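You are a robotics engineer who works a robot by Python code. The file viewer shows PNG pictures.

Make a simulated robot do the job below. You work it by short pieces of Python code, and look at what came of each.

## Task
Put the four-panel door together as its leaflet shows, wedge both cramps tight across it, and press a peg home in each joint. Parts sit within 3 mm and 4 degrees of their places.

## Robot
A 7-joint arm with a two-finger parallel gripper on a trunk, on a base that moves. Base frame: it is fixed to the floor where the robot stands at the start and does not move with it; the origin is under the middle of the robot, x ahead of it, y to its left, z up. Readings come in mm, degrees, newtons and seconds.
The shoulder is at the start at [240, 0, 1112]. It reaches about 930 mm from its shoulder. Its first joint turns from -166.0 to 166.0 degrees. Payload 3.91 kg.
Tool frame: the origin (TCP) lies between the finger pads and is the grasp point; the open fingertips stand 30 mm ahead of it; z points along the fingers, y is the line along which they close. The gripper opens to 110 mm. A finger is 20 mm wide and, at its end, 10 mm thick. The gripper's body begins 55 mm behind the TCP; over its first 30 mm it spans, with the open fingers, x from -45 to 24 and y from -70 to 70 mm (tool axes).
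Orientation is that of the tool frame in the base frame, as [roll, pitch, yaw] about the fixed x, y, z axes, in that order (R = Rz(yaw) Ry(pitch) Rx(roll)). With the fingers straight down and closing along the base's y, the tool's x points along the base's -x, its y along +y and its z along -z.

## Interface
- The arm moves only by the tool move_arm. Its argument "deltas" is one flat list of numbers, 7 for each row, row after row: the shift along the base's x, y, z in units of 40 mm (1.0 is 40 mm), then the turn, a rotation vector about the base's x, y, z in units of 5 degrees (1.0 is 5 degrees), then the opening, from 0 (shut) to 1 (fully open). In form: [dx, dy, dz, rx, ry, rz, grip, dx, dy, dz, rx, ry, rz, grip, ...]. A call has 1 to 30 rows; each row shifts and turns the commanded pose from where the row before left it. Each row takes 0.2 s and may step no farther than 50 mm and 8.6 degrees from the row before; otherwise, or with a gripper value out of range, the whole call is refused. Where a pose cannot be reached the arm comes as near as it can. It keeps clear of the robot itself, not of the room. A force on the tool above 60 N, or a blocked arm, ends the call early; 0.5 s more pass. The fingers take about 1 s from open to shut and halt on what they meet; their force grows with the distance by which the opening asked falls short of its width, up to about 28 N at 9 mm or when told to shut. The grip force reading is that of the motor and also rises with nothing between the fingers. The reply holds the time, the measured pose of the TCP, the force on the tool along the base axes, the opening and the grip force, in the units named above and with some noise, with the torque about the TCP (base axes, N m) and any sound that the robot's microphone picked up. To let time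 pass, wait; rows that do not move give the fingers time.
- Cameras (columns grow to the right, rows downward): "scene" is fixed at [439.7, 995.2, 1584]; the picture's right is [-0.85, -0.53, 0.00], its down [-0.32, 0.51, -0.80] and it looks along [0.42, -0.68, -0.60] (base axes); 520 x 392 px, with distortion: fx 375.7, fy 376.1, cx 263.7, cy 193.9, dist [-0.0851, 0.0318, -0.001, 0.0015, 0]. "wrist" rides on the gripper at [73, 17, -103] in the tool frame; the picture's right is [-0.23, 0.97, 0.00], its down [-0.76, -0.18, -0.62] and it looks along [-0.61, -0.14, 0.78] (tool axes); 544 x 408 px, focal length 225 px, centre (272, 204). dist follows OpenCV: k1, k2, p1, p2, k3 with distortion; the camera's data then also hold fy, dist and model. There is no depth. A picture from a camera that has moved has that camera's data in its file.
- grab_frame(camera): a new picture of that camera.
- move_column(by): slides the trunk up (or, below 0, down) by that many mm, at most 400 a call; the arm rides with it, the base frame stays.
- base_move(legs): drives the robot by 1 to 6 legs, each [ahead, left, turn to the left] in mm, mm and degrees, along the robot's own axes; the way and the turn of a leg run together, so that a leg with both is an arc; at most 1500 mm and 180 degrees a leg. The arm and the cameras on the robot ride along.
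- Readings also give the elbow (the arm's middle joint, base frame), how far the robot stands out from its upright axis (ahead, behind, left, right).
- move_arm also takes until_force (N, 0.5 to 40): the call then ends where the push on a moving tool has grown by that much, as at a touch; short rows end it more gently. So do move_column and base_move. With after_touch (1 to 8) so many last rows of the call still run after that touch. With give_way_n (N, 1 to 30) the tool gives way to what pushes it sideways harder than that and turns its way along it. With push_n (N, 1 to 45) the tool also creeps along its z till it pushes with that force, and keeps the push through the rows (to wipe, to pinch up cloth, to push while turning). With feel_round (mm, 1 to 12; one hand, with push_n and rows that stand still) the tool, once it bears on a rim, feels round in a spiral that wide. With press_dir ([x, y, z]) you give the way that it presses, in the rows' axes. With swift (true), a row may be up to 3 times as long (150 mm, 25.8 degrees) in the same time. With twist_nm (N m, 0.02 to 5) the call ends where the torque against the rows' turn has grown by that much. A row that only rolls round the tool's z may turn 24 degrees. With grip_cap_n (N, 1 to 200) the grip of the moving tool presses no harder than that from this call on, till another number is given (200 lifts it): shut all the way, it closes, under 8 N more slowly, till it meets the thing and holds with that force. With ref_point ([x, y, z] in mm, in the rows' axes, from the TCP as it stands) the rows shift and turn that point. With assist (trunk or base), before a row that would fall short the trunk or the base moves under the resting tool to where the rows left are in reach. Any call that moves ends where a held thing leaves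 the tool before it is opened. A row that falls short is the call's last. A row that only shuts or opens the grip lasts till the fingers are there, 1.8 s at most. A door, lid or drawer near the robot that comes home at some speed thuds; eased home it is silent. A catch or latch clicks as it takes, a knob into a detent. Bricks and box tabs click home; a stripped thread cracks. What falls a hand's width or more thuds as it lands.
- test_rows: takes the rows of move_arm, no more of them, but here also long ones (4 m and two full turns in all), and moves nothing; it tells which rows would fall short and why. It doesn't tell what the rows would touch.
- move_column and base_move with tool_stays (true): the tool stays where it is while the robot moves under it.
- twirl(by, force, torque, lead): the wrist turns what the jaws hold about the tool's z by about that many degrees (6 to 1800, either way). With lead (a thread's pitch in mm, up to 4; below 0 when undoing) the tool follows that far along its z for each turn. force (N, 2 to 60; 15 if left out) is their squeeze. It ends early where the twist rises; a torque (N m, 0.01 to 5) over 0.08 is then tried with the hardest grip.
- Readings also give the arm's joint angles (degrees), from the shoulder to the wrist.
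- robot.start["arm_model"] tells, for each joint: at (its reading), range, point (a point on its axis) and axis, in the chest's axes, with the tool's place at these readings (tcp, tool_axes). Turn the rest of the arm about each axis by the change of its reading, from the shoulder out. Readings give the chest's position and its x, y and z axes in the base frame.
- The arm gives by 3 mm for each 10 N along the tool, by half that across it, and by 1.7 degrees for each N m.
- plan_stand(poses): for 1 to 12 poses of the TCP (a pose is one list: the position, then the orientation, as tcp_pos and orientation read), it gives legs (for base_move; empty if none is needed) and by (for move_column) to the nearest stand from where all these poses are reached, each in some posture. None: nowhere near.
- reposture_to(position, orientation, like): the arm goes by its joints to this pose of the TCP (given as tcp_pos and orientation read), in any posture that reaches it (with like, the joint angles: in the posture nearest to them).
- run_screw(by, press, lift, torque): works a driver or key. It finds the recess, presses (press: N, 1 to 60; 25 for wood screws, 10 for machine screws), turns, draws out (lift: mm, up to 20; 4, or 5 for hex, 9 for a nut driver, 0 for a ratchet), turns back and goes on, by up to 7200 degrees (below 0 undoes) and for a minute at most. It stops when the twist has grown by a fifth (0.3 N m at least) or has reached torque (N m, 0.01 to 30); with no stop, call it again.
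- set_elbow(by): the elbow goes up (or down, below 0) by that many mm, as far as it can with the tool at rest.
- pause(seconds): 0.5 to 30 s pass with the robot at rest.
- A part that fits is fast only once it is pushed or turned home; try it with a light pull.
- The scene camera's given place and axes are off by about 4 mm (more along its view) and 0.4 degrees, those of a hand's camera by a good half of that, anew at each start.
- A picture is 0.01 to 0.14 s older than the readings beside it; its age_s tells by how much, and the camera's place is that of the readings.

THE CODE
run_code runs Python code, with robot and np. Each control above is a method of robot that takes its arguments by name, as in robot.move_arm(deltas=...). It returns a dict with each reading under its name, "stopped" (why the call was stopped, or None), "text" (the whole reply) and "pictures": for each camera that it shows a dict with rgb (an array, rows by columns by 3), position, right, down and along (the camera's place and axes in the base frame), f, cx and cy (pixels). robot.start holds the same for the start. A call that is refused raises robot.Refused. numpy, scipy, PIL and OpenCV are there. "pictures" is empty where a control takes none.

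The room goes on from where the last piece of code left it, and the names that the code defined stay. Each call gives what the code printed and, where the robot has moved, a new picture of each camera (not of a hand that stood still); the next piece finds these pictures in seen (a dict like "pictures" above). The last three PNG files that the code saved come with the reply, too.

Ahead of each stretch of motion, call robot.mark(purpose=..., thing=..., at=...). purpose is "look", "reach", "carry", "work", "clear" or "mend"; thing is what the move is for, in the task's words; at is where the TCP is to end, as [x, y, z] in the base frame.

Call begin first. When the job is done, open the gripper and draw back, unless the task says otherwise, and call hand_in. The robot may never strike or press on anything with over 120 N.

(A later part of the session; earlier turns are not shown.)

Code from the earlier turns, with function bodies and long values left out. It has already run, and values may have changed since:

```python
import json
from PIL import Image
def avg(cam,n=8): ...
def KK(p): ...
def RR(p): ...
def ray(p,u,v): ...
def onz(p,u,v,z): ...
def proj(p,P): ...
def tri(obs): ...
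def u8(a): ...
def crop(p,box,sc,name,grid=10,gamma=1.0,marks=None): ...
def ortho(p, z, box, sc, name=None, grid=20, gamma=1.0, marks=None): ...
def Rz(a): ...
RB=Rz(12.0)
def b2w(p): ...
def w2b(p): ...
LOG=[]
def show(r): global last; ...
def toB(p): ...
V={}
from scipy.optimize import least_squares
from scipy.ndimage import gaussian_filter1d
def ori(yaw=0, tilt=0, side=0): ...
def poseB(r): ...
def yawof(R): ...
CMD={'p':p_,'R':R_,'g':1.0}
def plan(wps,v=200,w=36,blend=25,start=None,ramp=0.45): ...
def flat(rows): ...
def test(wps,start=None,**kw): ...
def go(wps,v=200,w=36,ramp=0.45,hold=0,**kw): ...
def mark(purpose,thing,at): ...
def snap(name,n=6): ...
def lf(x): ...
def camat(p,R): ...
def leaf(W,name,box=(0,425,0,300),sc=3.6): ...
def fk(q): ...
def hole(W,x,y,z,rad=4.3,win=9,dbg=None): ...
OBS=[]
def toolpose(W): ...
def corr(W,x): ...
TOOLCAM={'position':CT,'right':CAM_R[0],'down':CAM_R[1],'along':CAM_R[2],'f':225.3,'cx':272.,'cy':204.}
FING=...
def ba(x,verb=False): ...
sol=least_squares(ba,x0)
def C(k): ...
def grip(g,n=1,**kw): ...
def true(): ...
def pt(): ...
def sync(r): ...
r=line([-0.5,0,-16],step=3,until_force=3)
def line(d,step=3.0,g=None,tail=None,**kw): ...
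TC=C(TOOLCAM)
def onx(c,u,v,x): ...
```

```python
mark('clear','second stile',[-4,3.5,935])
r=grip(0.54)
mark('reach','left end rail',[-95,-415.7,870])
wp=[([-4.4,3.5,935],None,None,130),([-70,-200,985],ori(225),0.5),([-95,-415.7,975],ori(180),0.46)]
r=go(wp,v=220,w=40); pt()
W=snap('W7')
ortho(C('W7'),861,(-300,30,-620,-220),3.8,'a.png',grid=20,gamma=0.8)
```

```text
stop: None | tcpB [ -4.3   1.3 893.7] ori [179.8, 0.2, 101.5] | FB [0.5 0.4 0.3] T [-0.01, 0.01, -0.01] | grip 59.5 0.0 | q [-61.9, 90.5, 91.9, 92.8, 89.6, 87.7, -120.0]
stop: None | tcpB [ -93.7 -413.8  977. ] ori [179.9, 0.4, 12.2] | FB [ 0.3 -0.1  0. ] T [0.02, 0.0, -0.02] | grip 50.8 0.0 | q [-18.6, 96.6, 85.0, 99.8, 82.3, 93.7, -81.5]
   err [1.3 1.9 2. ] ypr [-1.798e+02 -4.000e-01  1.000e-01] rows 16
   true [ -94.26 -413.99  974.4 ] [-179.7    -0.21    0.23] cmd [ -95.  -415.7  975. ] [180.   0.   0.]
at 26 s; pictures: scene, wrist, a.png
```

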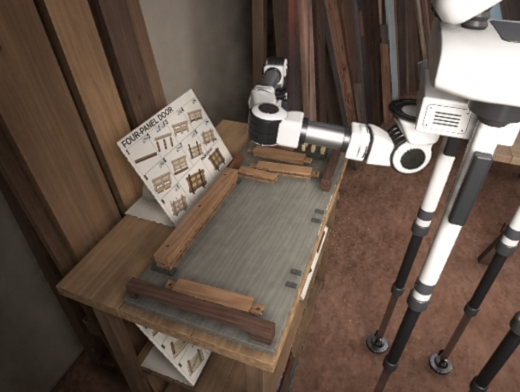

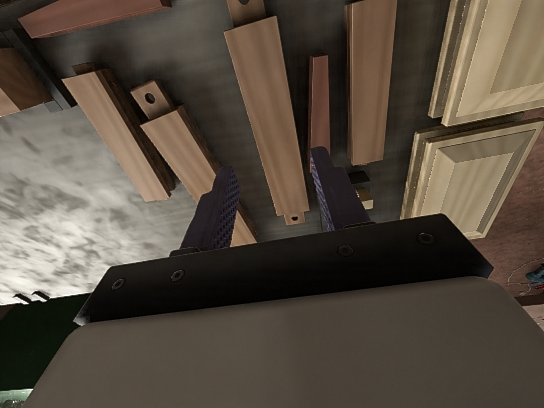

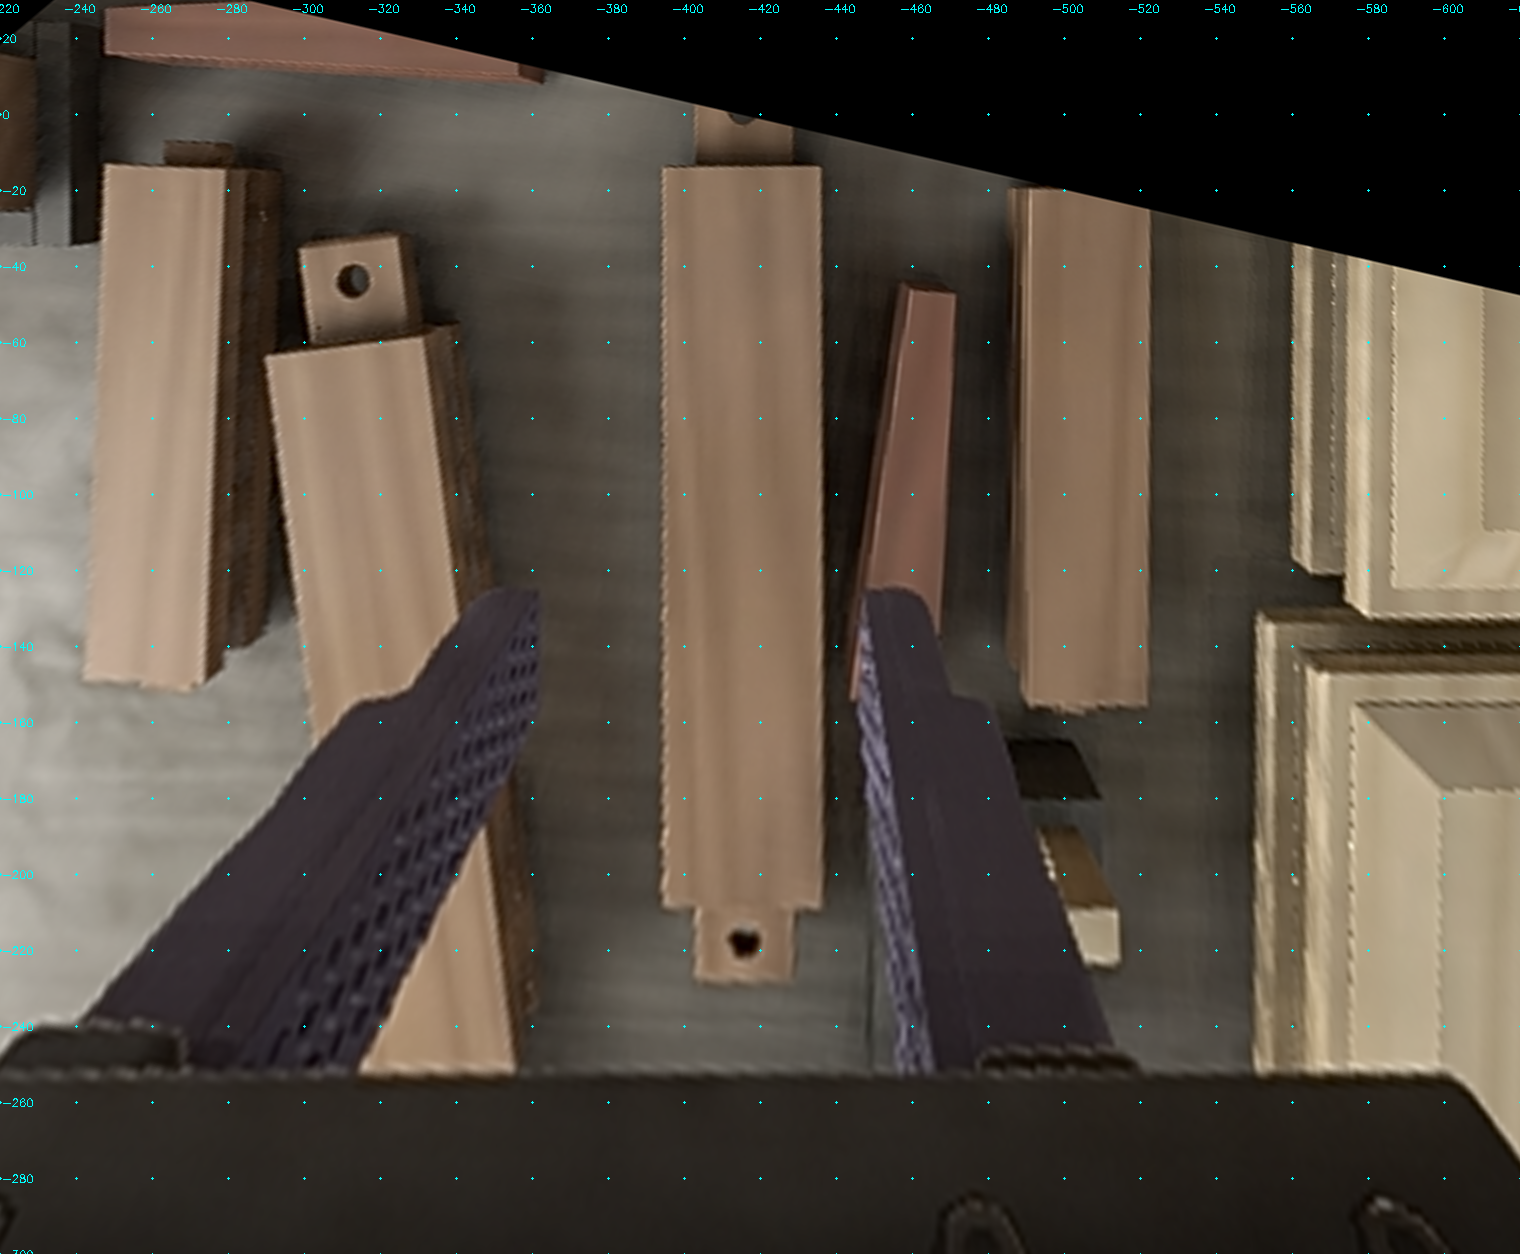

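```python
from scipy.ndimage import map_coordinates
def edge(W,a,b,z,half=3.0,sign=0,n=40,ch=None):
    a=np.array(a,float);b=np.array(b,float);u=(b-a)/np.linalg.norm(b-a);nn=np.array([-u[1],u[0]])
    g=W['rgb'].astype(float); g=g.mean(2) if ch is None else g@np.array(ch,float)
    ts=np.linspace(0,1,n); ss=np.arange(-half-1,half+1.01,0.1)
    P=a+ts[:,None,None]*(b-a)+ss[None,:,None]*nn
    uv=proj(W,np.c_[P.reshape(-1,2),np.full(P.size//2,z)])
    I=map_coordinates(g,[uv[:,1],uv[:,0]],order=3,mode='nearest').reshape(n,-1)
    I=gaussian_filter1d(I,1.0,axis=0)
    D=gaussian_filter1d(I,3,axis=1,order=1); D=np.abs(D) if sign==0 else D*sign
    D[:,:10]=0;D[:,-10:]=0
    s=ss[D.argmax(1)]; w=np.ones(n)
    for _ in range(6):
        c=np.polyfit(ts,s,1,w=w); e=s-np.polyval(c,ts); w=1/np.sqrt(1+(e/0.3)**2)
    return a+nn*np.polyval(c,0),b+nn*np.polyval(c,1),float(np.median(np.abs(e)))
def isect(l1,l2):
    a,b=l1[:2];c,d=l2[:2]; t=np.linalg.solve(np.array([b-a,c-d]).T,c-a); return a+t[0]*(b-a)
OB2=[(k,n,uv) for k,n,uv in OBS if k!='W0']; dbg=[]
for k,n,x,y,z in [('W1','tAf',-47,-309,853),('W7','tAf',-44,-308,853),('W1','tBn',-228,-415,853),('W7','tBn',-225,-415,853),('W5','F0',-10.5,3.5,861),('W5','G0',-198,-10,861)]:
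    P,uv=hole(C(k),x,y,z,dbg=dbg); OB2.append((k,n,uv)); print(k,n,P.round(2))
Image.fromarray(np.hstack(dbg)).save('a.png')
for k in ('W1','W7'):
    c=C(k)
    l=edge(c,(-30,-394.5),(-190,-394.5),861); r_=edge(c,(-30,-436.5),(-190,-436.5),861)
    print(k,'B left',np.round(l[:2],2).tolist(),'right',np.round(r_[:2],2).tolist())
    f=edge(c,(-63,-293),(-59,-329),861); print('A far shoulder',np.round(f[:2],2).tolist())
    f=edge(c,(-159,-493),(-159,-519),861,half=4); print('M2 near shoulder',np.round(f[:2],2).tolist())
def ba2(x,verb=False):
    cw=x[:6];cs=x[6:12]; zt,Fx,Fy,Fa,Lx,Ly,La,sp,fa,fb,fz,z2=x[12:24]
    pts={}
    for n,(X,Y,A) in {'F':(Fx,Fy,Fa),'L':(Lx,Ly,La)}.items():
        for s_,m in (('0',0),('+',1),('-',-1)):
            pts[n+s_]=np.array([X-m*sp*np.sin(np.radians(A)),Y+m*sp*np.cos(np.radians(A)),zt])
    for i,n in enumerate(FREE): pts[n]=np.r_[x[24+2*i:26+2*i],z2 if n[0]=='t' else zt]
    res=[]
    for k,n,uv in OB2:
        c=corr(V[k],cs if k[0]=='S' else cw); e=proj(c,pts[n])[0]-uv-(0 if k[0]=='S' else 0.5)
        if verb: print(k,n,e.round(2))
        res+=list(e/0.35)
    c=corr(TOOLCAM,cw)
    for w,sx,sy,uv in FING:
        e=proj(c,[fa*sx,sy*(w/2+fb),fz])[0]-uv-0.5
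        res+=list(e/0.8)
    res+=list(cw[:3]/1.8)+list(cw[3:]/0.25)+list(cs[:3]/3.5)+list(cs[3:]/0.3)+[(fa-10)/1.5,fb/1,(fz-30)/1,(zt-z2-8)/1]
    res+=list((pts['G0']-pts['L0'])[:2]/np.array([1.0,0.4]))
    return np.array(res)
FREE={'tAf':(-45,-309),'tBn':(-226,-415),'G0':(-198,-10)}
x0=np.r_[sol.x[:23],853,np.ravel(list(FREE.values()))]
sol2=least_squares(ba2,x0); ba2(sol2.x,True); np.set_printoptions(suppress=True,linewidth=160); print(sol2.x.round(2)); print(np.sqrt(np.diag(np.linalg.inv(sol2.jac.T@sol2.jac))).round(2), sol2.cost)
```

```text
W1 tAf [ -47.57 -308.43  853.  ]
W7 tAf [ -44.94 -308.57  853.  ]
W1 tBn [-228.45 -415.73  853.  ]
W7 tBn [-225.5  -415.31  853.  ]
W5 F0 [ -9.72   3.73 861.  ]
W5 G0 [-198.78  -11.06  861.  ]
W1 B left [[-30.0, -392.96], [-190.0, -393.22]] right [[-30.0, -437.12], [-190.0, -437.27]]
A far shoulder [[-65.18, -293.24], [-61.37, -329.26]]
M2 near shoulder [[-157.6, -493.0], [-163.42, -519.0]]
W7 B left [[-30.0, -394.15], [-190.0, -394.29]] right [[-30.0, -436.04], [-190.0, -436.37]]
A far shoulder [[-63.2, -293.02], [-58.75, -328.97]]
M2 near shoulder [[-155.67, -493.0], [-155.78, -519.0]]
W1 F0 [-0.04  0.43]
W1 L0 [-0.07 -0.41]
W1 L- [-0.58 -0.19]
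W3 F0 [ 0.64 -0.25]
W3 F- [0.42 0.  ]
W4 F0 [-0.6 -0.3]
W4 L0 [-0.17 -0.11]
S0 F0 [-0.12 -0.19]
S0 F- [ 0.21 -0.22]
S0 F+ [0.14 0.18]
S0 L+ [0.09 0.12]
S0 L0 [-0.26  0.13]
W1 tAf [0.16 0.19]
W7 tAf [0.07 0.02]
W1 tBn [0.22 0.08]
W7 tBn [0.16 0.09]
W5 F0 [ 0.02 -0.15]
W5 G0 [-0.   0.3]
[  -0.25   -1.18   -2.22   -0.25    0.1    -0.18    1.67    3.05   -0.8     0.1    -0.22    0.03  859.66   -9.38    4.67   -0.23 -197.43   -9.22   -3.85
  179.97    9.73    0.9    30.39  850.71  -45.84 -307.8  -227.33 -415.42 -198.43   -9.74]
[0.27 0.63 0.84 0.12 0.05 0.06 2.8  2.79 2.88 0.14 0.14 0.19 1.14 0.62 0.53 0.18 0.35 0.5  0.2  0.46 0.22 0.31 0.84 1.15 0.42 0.44 0.53 0.4  0.33 0.58] 18.200502727263817
at 26 s; pictures: a.png
```

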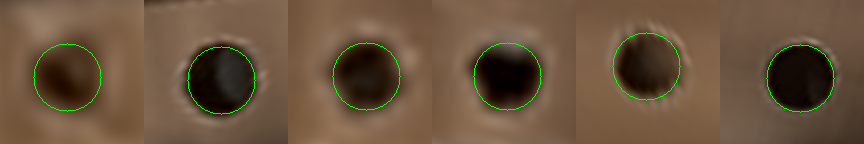

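```python
CW=sol2.x[:6].copy(); CS=sol2.x[6:12].copy(); ZT=859.7
def down_to(target,R=None,uf=6,step=5):
    p,_=true(); d=np.array(target,float)-p; print('   d',d.round(2))
    return line(d,step=step,until_force=uf)
r=go([([-85.5,-416.4,896],ori(179.7),0.43)],v=160); pt()
r=down_to([-85,-415.2,869]); pt()
if not r['stopped']: r=grip(0.0); pt(); W=snap('W8')
```

```text
stop: None | tcpB [ -84.1 -416.   897.8] ori [179.9, 0.3, 11.7] | FB [0.2 0.5 0.1] T [0.0, -0.01, 0.02] | grip 47.4 0.0 | q [-18.0, 91.2, 91.9, 98.8, 88.7, 87.9, -80.0]
   err [1.4 0.4 1.8] ypr [179.7  -0.3   0.1] rows 5
   true [ -84.42 -416.25  896.46] [179.64  -0.31   0.12] cmd [ -85.5 -416.4  896. ] [179.7   0.    0. ]
   d [ -0.58   1.05 -27.46]
stop: stopped in row 3: the force on the tool changed by as much as was asked; the commanded pose now lies on the row's line, as far along as the tool got | tcpB [ -83.7 -415.6  895. ] ori [180.0, 0.3, 11.7] | FB [ 0.4 -0.3 -0.2] T [-0.03, 0.0, -0.05] | grip 47.4 0.1 | q [-17.9, 91.0, 92.4, 98.7, 89.1, 87.5, -80.0]
   true [ -84.78 -416.64  892.38] [179.67  -0.22   0.04] cmd [ -85.58 -416.26  892.41] [179.7   0.    0. ]
at 28 s; pictures: scene, wrist
```

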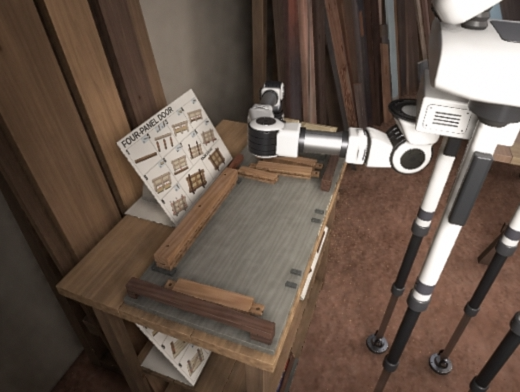

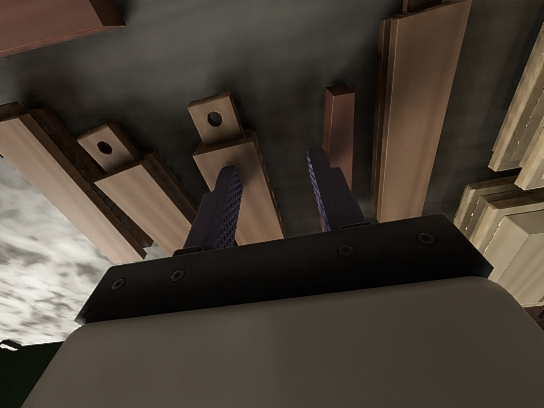

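```python
print(LOG[-2]); print(LOG[-1])
W=snap('W8')
ortho(C('W8'),ZT,(-220,30,-620,-220),3.8,'a.png',grid=20,gamma=0.7)
S1=toB(avg('scene',10)); V['S1']=S1
o1=ortho(C('S0'),ZT,(-360,60,-700,-200),2,None,grid=50); o2=ortho(C('S1'),ZT,(-360,60,-700,-200),2,None,grid=50)
Image.fromarray(np.hstack([o1,o2])).save('b.png')
crop(W,(0,0,544,300),3,'c.png',grid=0,gamma=0.6)
```

```text
t: 27.1
tcp_pos: [1058.2, -70.4, 897.8]
orientation: [179.9, 0.3, 11.7]
ft_force: [0.1, 0.5, 0.1]
wrist_torque: [0.0, -0.01, 0.02]
grip_width: 47.4
grasp_force: 0.0
joint angles: [-18.0, 91.2, 91.9, 98.8, 88.7, 87.9, -80.0]
elbow: [896.2, 253.3, 1116.0]
joints allow a turn about the tool's z of: [250.0, -90.0]
trunk travel left (down, up): [-624.0, 58.0]
robot x, y, heading: [329.1, 49.2, 12.6]
stands out: [786.0, 340.0, 340.0, 340.0]
chest position: [467.8, 78.9, 1108.9]
chest axes: [[0.9765, 0.2153, 0.0], [-0.2153, 0.9765, 0.0], [0.0, 0.0, 1.0]]
t: 28.2
tcp_pos: [1058.5, -69.9, 895.0]
orientation: [180.0, 0.3, 11.7]
ft_force: [0.5, -0.2, -0.2]
wrist_torque: [-0.03, 0.0, -0.05]
grip_width: 47.4
grasp_force: 0.1
joint angles: [-17.9, 91.0, 92.4, 98.7, 89.1, 87.5, -80.0]
elbow: [893.8, 247.2, 1112.2]
joints allow a turn about the tool's z of: [250.0, -90.0]
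trunk travel left (down, up): [-625.0, 58.0]
robot x, y, heading: [329.1, 49.2, 12.6]
stands out: [786.0, 340.0, 340.0, 340.0]
chest position: [467.7, 79.0, 1108.8]
chest axes: [[0.9765, 0.2153, 0.0002], [-0.2153, 0.9765, -0.0001], [-0.0002, 0.0001, 1.0]]
stopped in row 3: the force on the tool changed by as much as was asked; the commanded pose now lies on the row's line, as far along as the tool got
at 28 s; pictures: a.png, b.png, c.png
```

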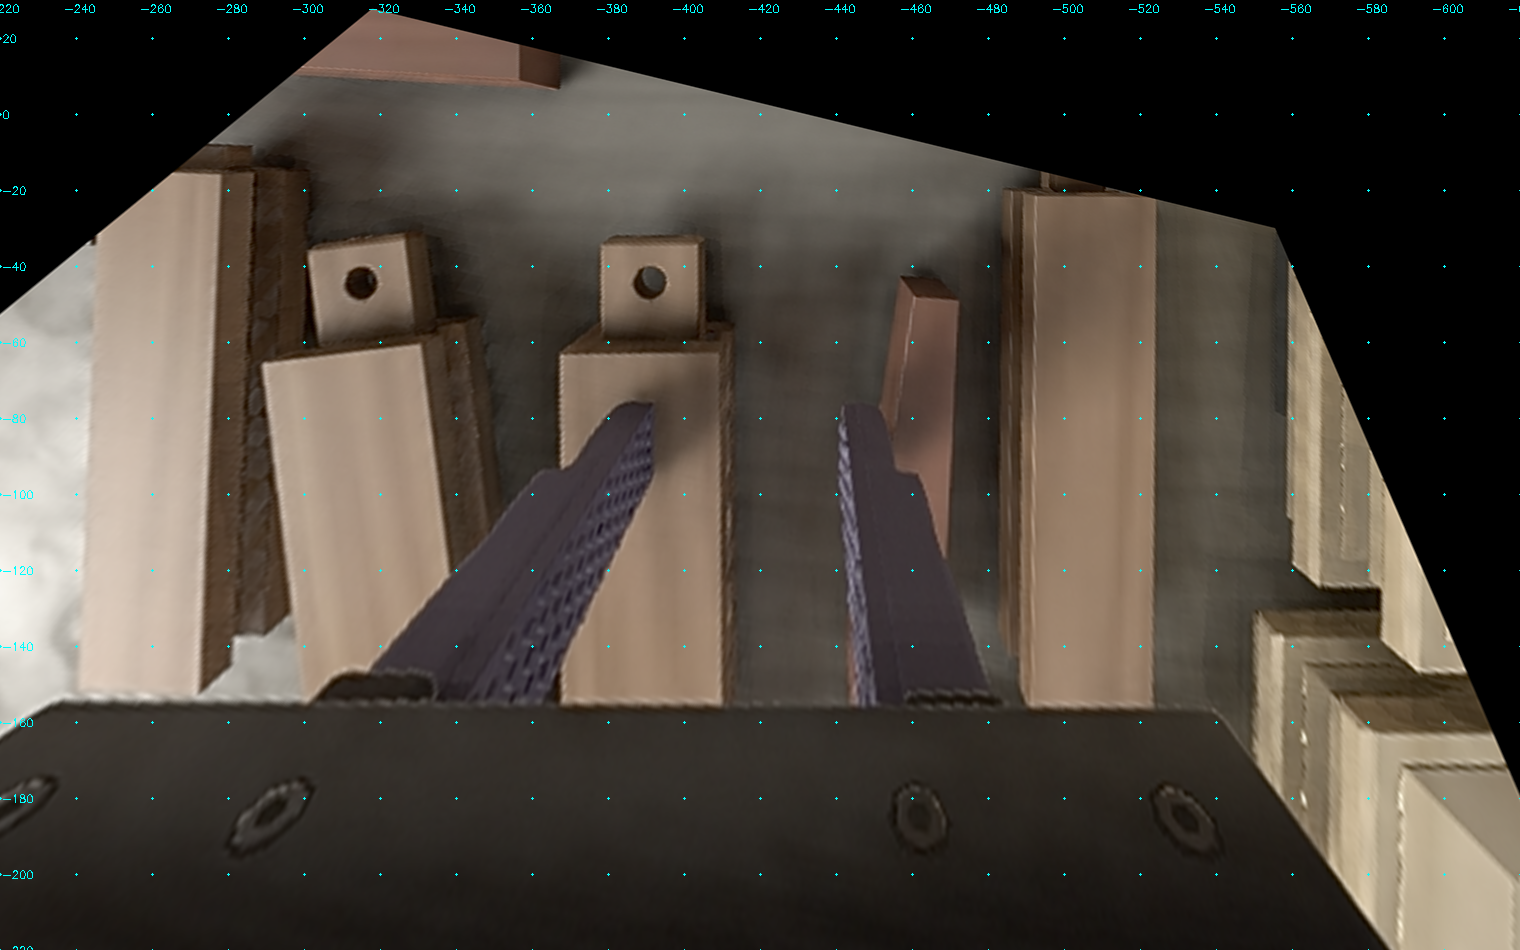

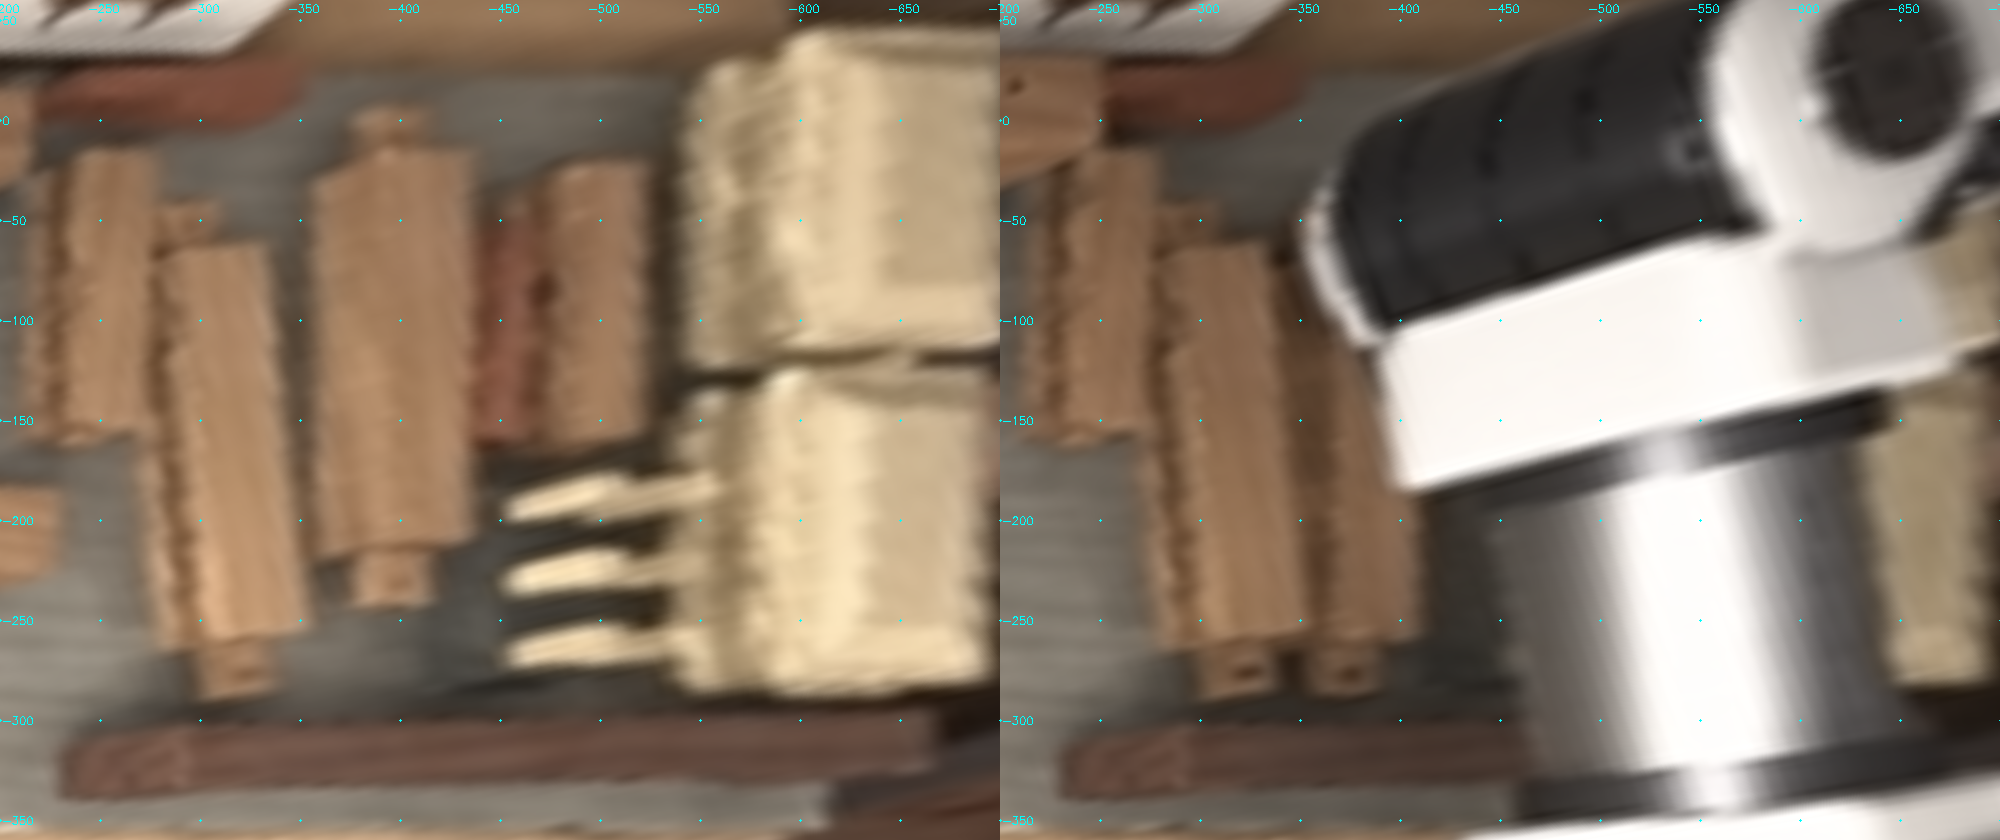

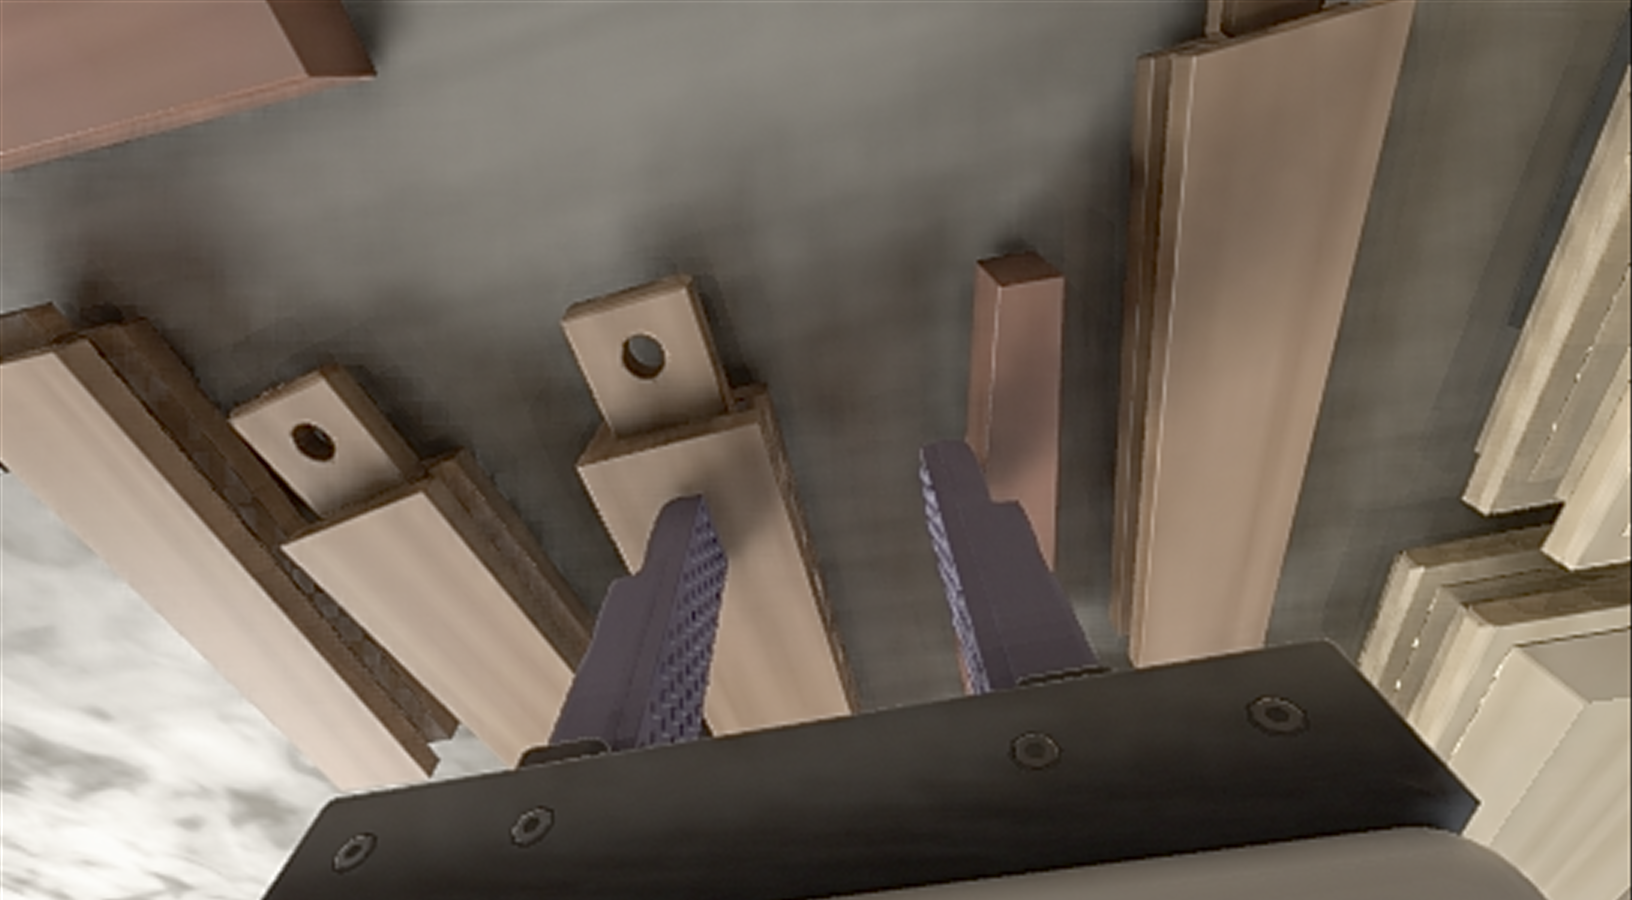

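```python
c=C('W8')
l=edge(c,(-65,-367.5),(-90,-367.5),ZT); r_=edge(c,(-65,-409.5),(-150,-409.5),ZT,half=1.5,sign=0); l2=edge(c,(-140,-367.5),(-152,-367.5),ZT,half=2); print(l,l2,r_)
mark('mend','left end rail',[-160,-388.5,869])
r=go([([-90,-414,900],None,0.46,60),([-160.5,-388.8,899],ori(180.2),0.46)],v=130,ramp=0.35); pt()
W=snap('W9')
ortho(C('W9'),ZT,(-260,-40,-520,-260),4.5,'a.png',grid=20,gamma=0.7)
```

```text
(array([ -65.        , -367.14167694]), array([ -90.        , -367.37919779]), 0.045677085495338055) (array([-140.        , -369.01304806]), array([-152.        , -366.99628012]), 0.2914400086124265) (array([ -65.        , -409.20396042]), array([-150.       , -409.7759894]), 0.03997490593316583)
stop: None | tcpB [-158.5 -388.2  901.2] ori [-180.0, 0.2, 12.1] | FB [ 1.6 -0.3 -0.1] T [0.02, 0.0, -0.02] | grip 50.1 0.1 | q [-24.4, 92.2, 92.0, 115.6, 88.8, 87.2, -90.9]
   err [2.  0.6 2.2] ypr [-179.9   -0.2   -0. ] rows 6
   true [-159.91 -388.94  898.9 ] [-179.85   -0.02    0.08] cmd [-160.5 -388.8  899. ] [-179.8    0.     0. ]
at 30 s; pictures: scene, wrist, a.png
```

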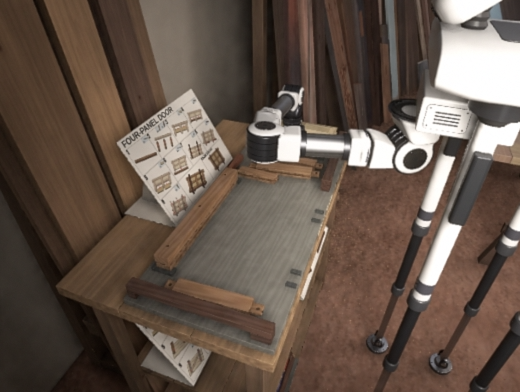

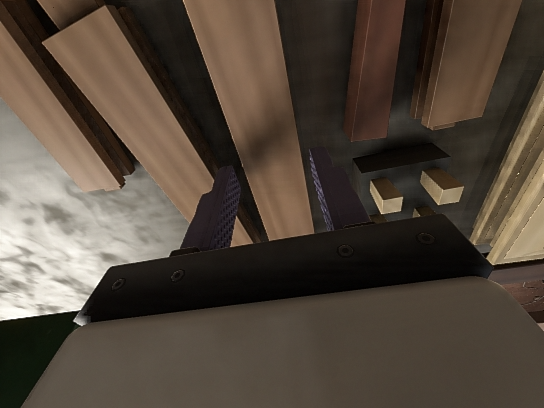

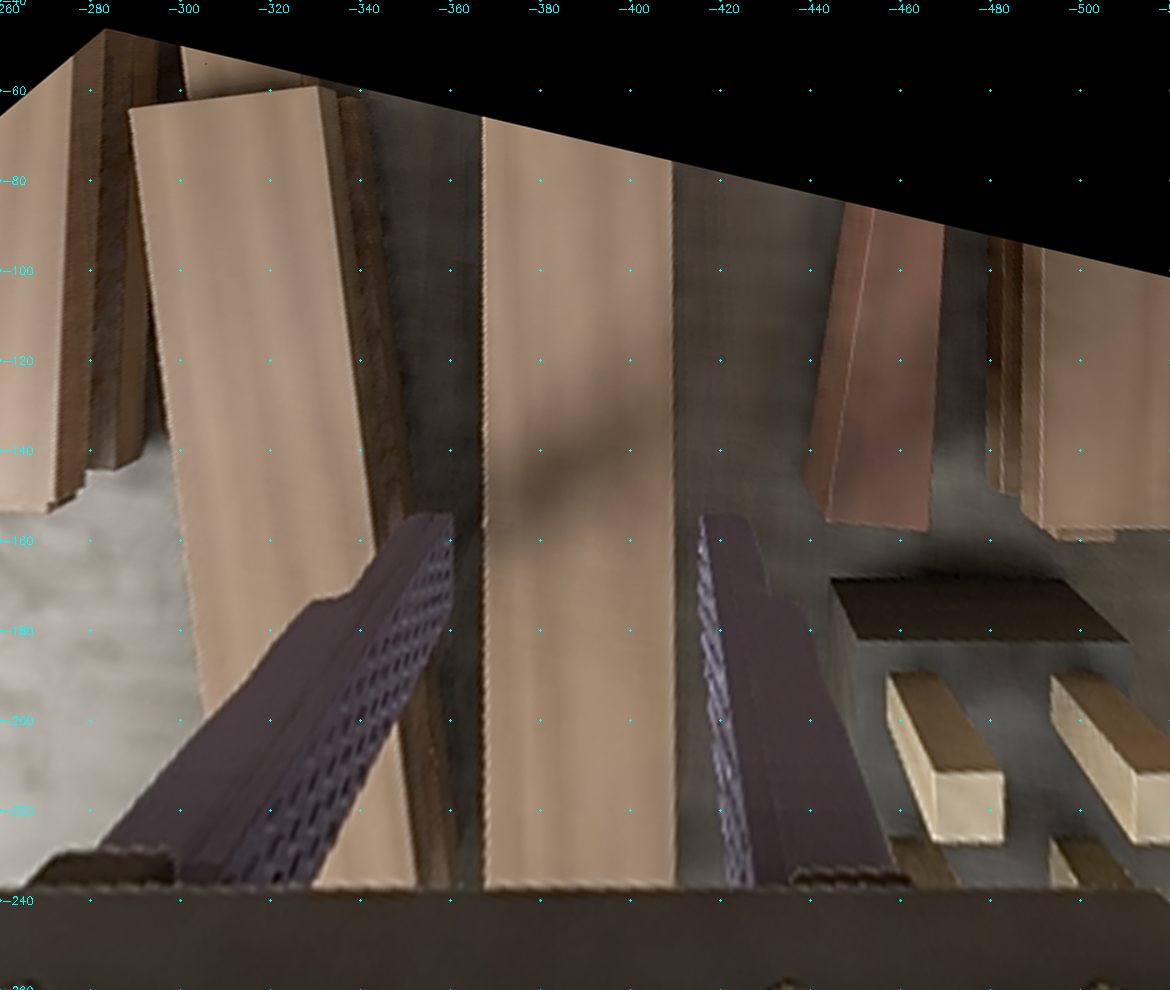

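```python
mark('reach','left end rail',[-160,-388.6,869])
r=down_to([-160.3,-388.6,869]); pt()
if not r['stopped']: r=grip(0.0); pg,Rg=pt(); W=snap('W10')
c=C('W10')
l=edge(c,(-80,-367.5),(-145,-367.5),ZT); r_=edge(c,(-85,-409.5),(-145,-409.5),ZT); print(l,r_)
```

```text
d [ -0.39   0.34 -29.9 ]
stop: None | tcpB [-159.4 -387.9  870.6] ori [-180.0, 0.3, 12.1] | FB [-0.2  0.2 -0.3] T [0.0, -0.01, -0.01] | grip 50.1 0.1 | q [-24.2, 90.2, 95.3, 115.2, 91.8, 85.1, -90.8]
   true [-160.34 -387.65  870.49] [-179.81   -0.23    0.02] cmd [-160.89 -388.46  869.1 ] [-179.8    0.     0. ]
stop: None | tcpB [-159.4 -387.9  870.7] ori [-180.0, 0.2, 12.1] | FB [1.3 0.3 0.4] T [-0.02, 0.16, -0.04] | grip 41.6 28.1 | q [-24.2, 90.2, 95.3, 115.2, 91.8, 85.1, -90.8]
   true [-160.28 -387.58  870.56] [-179.8    -0.21    0.03] cmd [-160.89 -388.46  869.1 ] [-179.8    0.     0. ]
(array([ -80.        , -365.50855005]), array([-145.        , -365.79142349]), 0.031094931920783053) (array([ -85.        , -408.13717614]), array([-145.        , -408.46214043]), 0.03749038833616458)
at 33 s; pictures: scene, wrist
```

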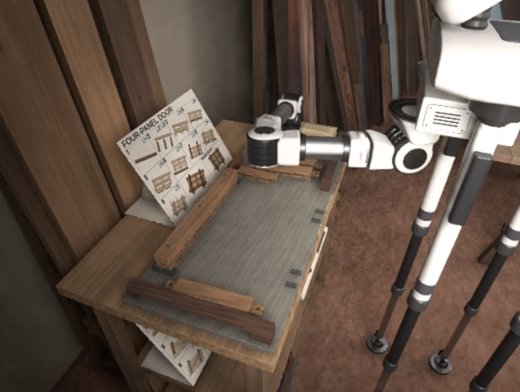

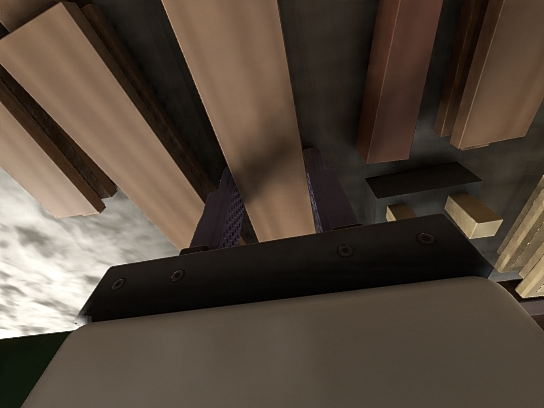

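```python
def ba3(x):
    r=list(ba2(x)); r.append((x[12]-861.2)/0.5); return np.array(r)
sol3=least_squares(ba3,sol2.x); print(sol3.x.round(2),sol3.cost)
CW=sol3.x[:6].copy(); CS=sol3.x[6:12].copy(); ZT=sol3.x[12]; FX,FY,FA=sol3.x[13:16]
c=C('W10'); l=edge(c,(-80,-366),(-145,-366),ZT); r_=edge(c,(-85,-408),(-145,-408),ZT); print(l,r_)
def D(dx,dy,z):  # door frame: origin at first stile's middle hole
    return np.r_[(np.array([FX,FY,0])+Rz(FA)@np.array([dx,dy,0]))[:2],z]
T=D(-16-98-35,180,876); print(T)
mark('carry','left end rail',D(-114,180,870))
wp=[([-161,-387,908],None,0,110),([-162,-330,920],None,0),(T+[-2,-50,35],ori(180+FA),0),(T,None,0,110)]
t=test(wp,v=220)
if 'every row' in t['text']:
    r=go(wp,v=220); pt(); W=snap('W11')
    ortho(C('W11'),ZT,(-240,20,40,360),4,'a.png',grid=20,gamma=0.7)
```

```text
[  -0.2    -0.88   -3.11   -0.2     0.11   -0.18    1.56    2.51   -0.37    0.08   -0.25    0.01  860.95   -9.85    4.29   -0.28 -197.54   -9.55   -3.85
  179.8     9.76    1.05   29.87  851.74  -45.69 -307.88 -227.27 -415.44 -198.57  -10.15] 18.965924438252994
(array([ -80.        , -365.75556899]), array([-145.       , -365.9141804]), 0.023564764339480793) (array([ -85.        , -408.19536887]), array([-145.        , -408.54450754]), 0.03041546690852054)
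[-157.97235217  185.01159493  876.        ]
19 rows: every row is in reach
stop: None | tcpB [-156.9  185.   877.9] ori [-180.0, 0.3, 12.1] | FB [-0.7  1.  -1.1] T [-0.01, 0.01, 0.0] | grip 41.6 28.4 | q [-92.8, 88.0, 93.2, 103.4, 92.6, 87.6, -10.4]
   err [ 1.1 -0.1  1.9] ypr [-179.9   -0.3   -0. ] rows 19
   true [-157.76  183.83  877.79] [-179.86   -0.23    0.04] cmd [-157.97  185.01  876.  ] [179.72   0.     0.  ]
at 37 s; pictures: scene, wrist, a.png
```

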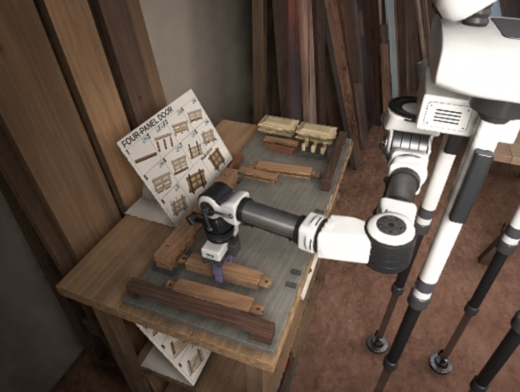

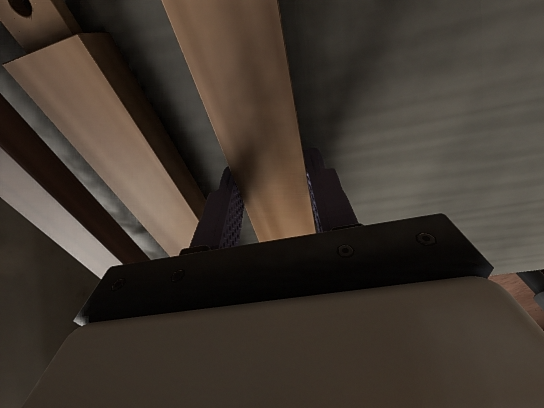

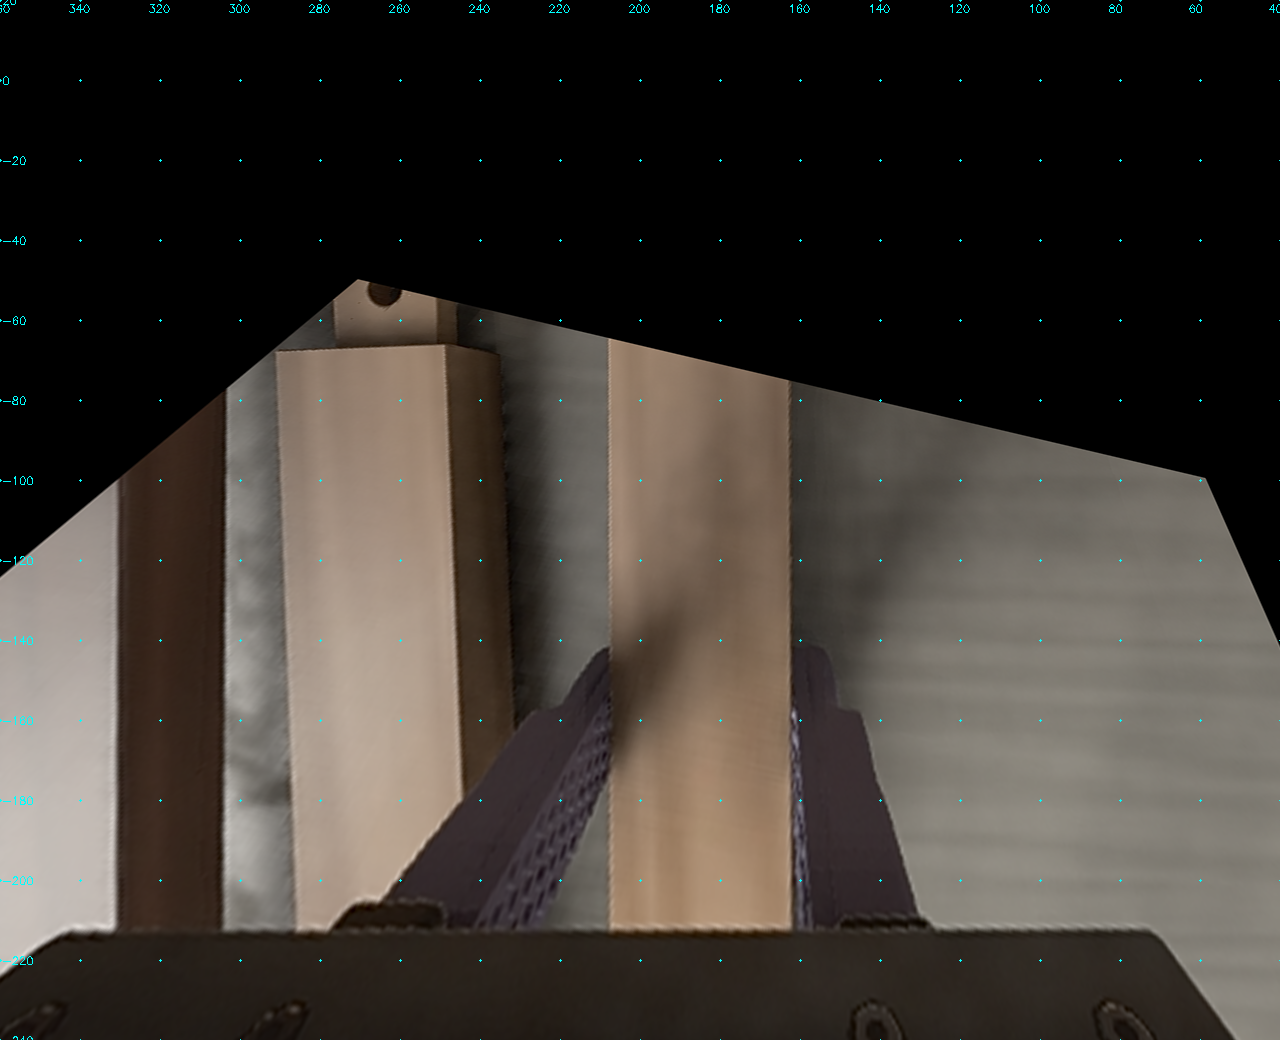

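```python
def fix(target,yaw=None,gain=1.0):
    p,R=true(); d=(np.array(target,float)-p)*gain
    Rn=CMD['R'] if yaw is None else Rz(((yaw-yawof(R)[0]+180)%360-180)*gain)@CMD['R']
    return CMD['p']+d,Rn
p,R=fix(D(-148,180,870.8),180+FA)
r=go([(p,R,None,25)],ramp=0.2,until_force=4); pt()
```

```text
stop: None | tcpB [-156.3  186.   870.3] ori [179.9, 0.3, 11.7] | FB [ 0.6 -0.1 -1.3] T [-0.04, -0.02, 0.03] | grip 41.6 28.4 | q [-92.6, 87.6, 93.8, 102.8, 93.2, 87.1, -9.6]
   err [ 0.9 -0.2  1.3] ypr [179.7  -0.3   0.1] rows 3
   true [-156.43  186.94  869.28] [179.76  -0.15   0.05] cmd [-157.18  186.19  869.01] [179.3   0.    0. ]
at 38 s; pictures: scene, wrist
```

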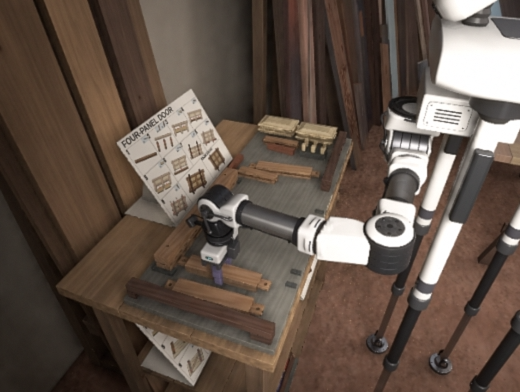

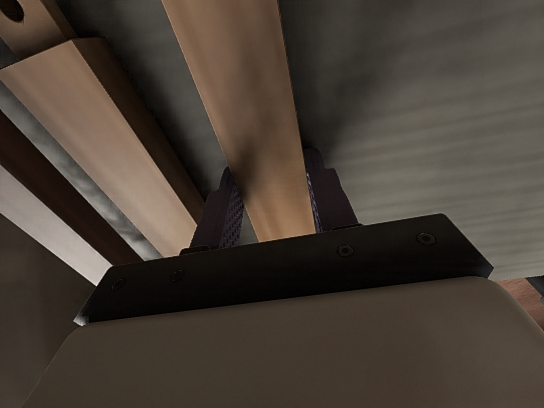

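```python
W=snap('W12')
for k in ('W11','W12'):
    c=C(k); l=edge(c,(-72,290.5),(-200,286.5),ZT); r_=edge(c,(-72,248.5),(-170,244.5),ZT); f=edge(c,(-67.5,287),(-66.3,252),ZT)
    print(k,isect(l,f).round(2),isect(r_,f).round(2),np.round(l[1],2),np.round(r_[1],2),toolpose(V[k])[0].round(2),V[k]['pose'][0].round(2))
print(LOG[-2]);print(LOG[-1])
for t in LOG[-2:]:
    q=json.loads([l for l in t.split('\n') if l.startswith('joint angles')][0].split(': ')[1]); cp=json.loads([l for l in t.split('\n') if l.startswith('chest pos')][0].split(': ')[1]); A=np.array(json.loads([l for l in t.split('\n') if l.startswith('chest axes')][0].split(': ')[1])).T
    print(w2b(A@fk(q)[0]+cp).round(2))
```

```text
W11 [-67.75 291.11] [-66.02 248.9 ] [-200.    286.34] [-170.02  244.95] [-157.76  183.83  877.79] [-156.87  184.96  877.9 ]
W12 [-68.04 291.3 ] [-66.24 249.52] [-199.99  286.05] [-170.03  245.29] [-156.43  186.94  869.28] [-156.25  185.95  870.3 ]
t: 36.8
tcp_pos: [862.1, 502.3, 877.9]
orientation: [-180.0, 0.3, 12.1]
ft_force: [-0.9, 0.8, -1.1]
wrist_torque: [-0.01, 0.01, 0.0]
grip_width: 41.6
grasp_force: 28.4
joint angles: [-92.8, 88.0, 93.2, 103.4, 92.6, 87.6, -10.4]
elbow: [507.3, 458.6, 1101.2]
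joints allow a turn about the tool's z of: [180.0, -160.0]
trunk travel left (down, up): [-625.0, 58.0]
robot x, y, heading: [329.1, 49.2, 12.6]
stands out: [717.0, 340.0, 419.0, 340.0]
chest position: [467.1, 77.5, 1116.1]
chest axes: [[0.9765, 0.2153, -0.0001], [-0.2153, 0.9765, 0.0], [0.0001, 0.0001, 1.0]]
t: 37.9
tcp_pos: [862.5, 503.4, 870.3]
orientation: [179.9, 0.3, 11.7]
ft_force: [0.6, 0.0, -1.3]
wrist_torque: [-0.04, -0.02, 0.03]
grip_width: 41.6
grasp_force: 28.4
joint angles: [-92.6, 87.6, 93.8, 102.8, 93.2, 87.1, -9.6]
elbow: [505.4, 455.2, 1096.8]
joints allow a turn about the tool's z of: [180.0, -160.0]
trunk travel left (down, up): [-631.0, 52.0]
robot x, y, heading: [329.1, 49.2, 12.6]
stands out: [719.0, 340.0, 420.0, 340.0]
chest position: [467.1, 77.5, 1116.1]
chest axes: [[0.9765, 0.2153, -0.0001], [-0.2153, 0.9765, -0.0001], [0.0001, 0.0001, 1.0]]
[-157.66  183.72  878.25]
[-156.46  186.13  871.75]
at 38 s; pictures: none, as the robot has not moved
```

```python
for k in ('W10','W11','W12'):
    p,R=toolpose(V[k]); c=C(k)
    tc=dict(TOOLCAM); tc['rgb']=V[k]['rgb']; tc=C(tc)
    l=edge(tc,(75,-21),(15,-21),9.5); r_=edge(tc,(70,21),(15,21),9.5); print(k,np.round(l[:2],2).tolist(),np.round(r_[:2],2).tolist())
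r=line([0,-1.5,-2.5],step=1.5,until_force=2.0); pt()
```

```text
W10 [[75.0, -21.64], [15.0, -21.61]] [[70.0, 20.88], [15.0, 20.97]]
W11 [[75.0, -21.6], [15.0, -21.44]] [[70.0, 20.92], [15.0, 21.07]]
W12 [[75.0, -21.6], [15.0, -21.42]] [[70.0, 20.92], [15.0, 21.14]]
stop: stopped in row 2: the force on the tool changed by as much as was asked; the commanded pose now lies on the row's line, as far along as the tool got | tcpB [-156.4  185.9  870.2] ori [179.9, 0.2, 11.7] | FB [ 0.1 -0.7  0.5] T [0.01, -0.02, 0.04] | grip 41.6 28.1 | q [-92.7, 87.6, 93.8, 102.9, 93.2, 87.0, -9.6]
   true [-156.6   186.83  869.17] [179.75  -0.06   0.03] cmd [-157.18  186.43  869.41] [179.3   0.    0. ]
at 39 s; pictures: scene, wrist
```

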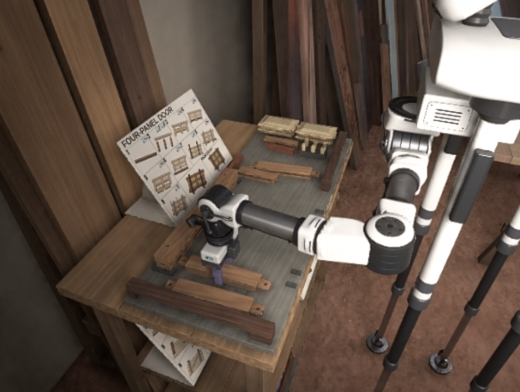

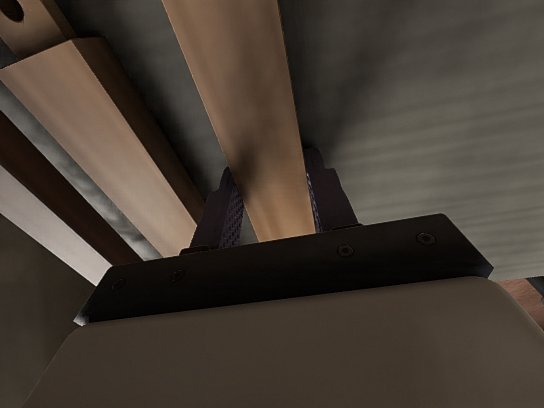

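```python
mark('work','left end rail',D(-114,180,869))
CMD['p']=np.array([-157.18,186.1,868.9])
r=line([2.5,-2.0,0.2],step=2); p,R=pt()
if abs(p[1]-184.8)<0.9:
    r=line([36,-0.18+(184.8-p[1])*0.5,0],step=4,until_force=10); pt()
```

```text
stop: None | tcpB [-153.9  184.1  871.8] ori [179.9, 0.3, 11.6] | FB [-0.  -0.7 -1.3] T [0.01, -0.01, 0.01] | grip 41.6 27.5 | q [-92.3, 87.6, 93.8, 102.8, 93.1, 87.1, -9.8]
   true [-154.34  184.86  870.8 ] [179.63  -0.16   0.02] cmd [-154.68  184.1   869.1 ] [179.3   0.    0. ]
stop: stopped in row 10: the force on the tool changed by as much as was asked; the commanded pose now lies on the row's line, as far along as the tool got | tcpB [-122.6  184.   870.9] ori [-180.0, 0.5, 11.6] | FB [-1.4  0.2 -0.7] T [0.0, -0.03, 0.01] | grip 41.6 27.7 | q [-87.2, 87.7, 93.6, 97.1, 92.7, 87.1, -9.3]
   true [-122.67  184.35  869.59] [179.58  -0.4    0.07] cmd [-122.67  183.91  869.1 ] [179.3   0.    0. ]
at 42 s; pictures: scene, wrist
```

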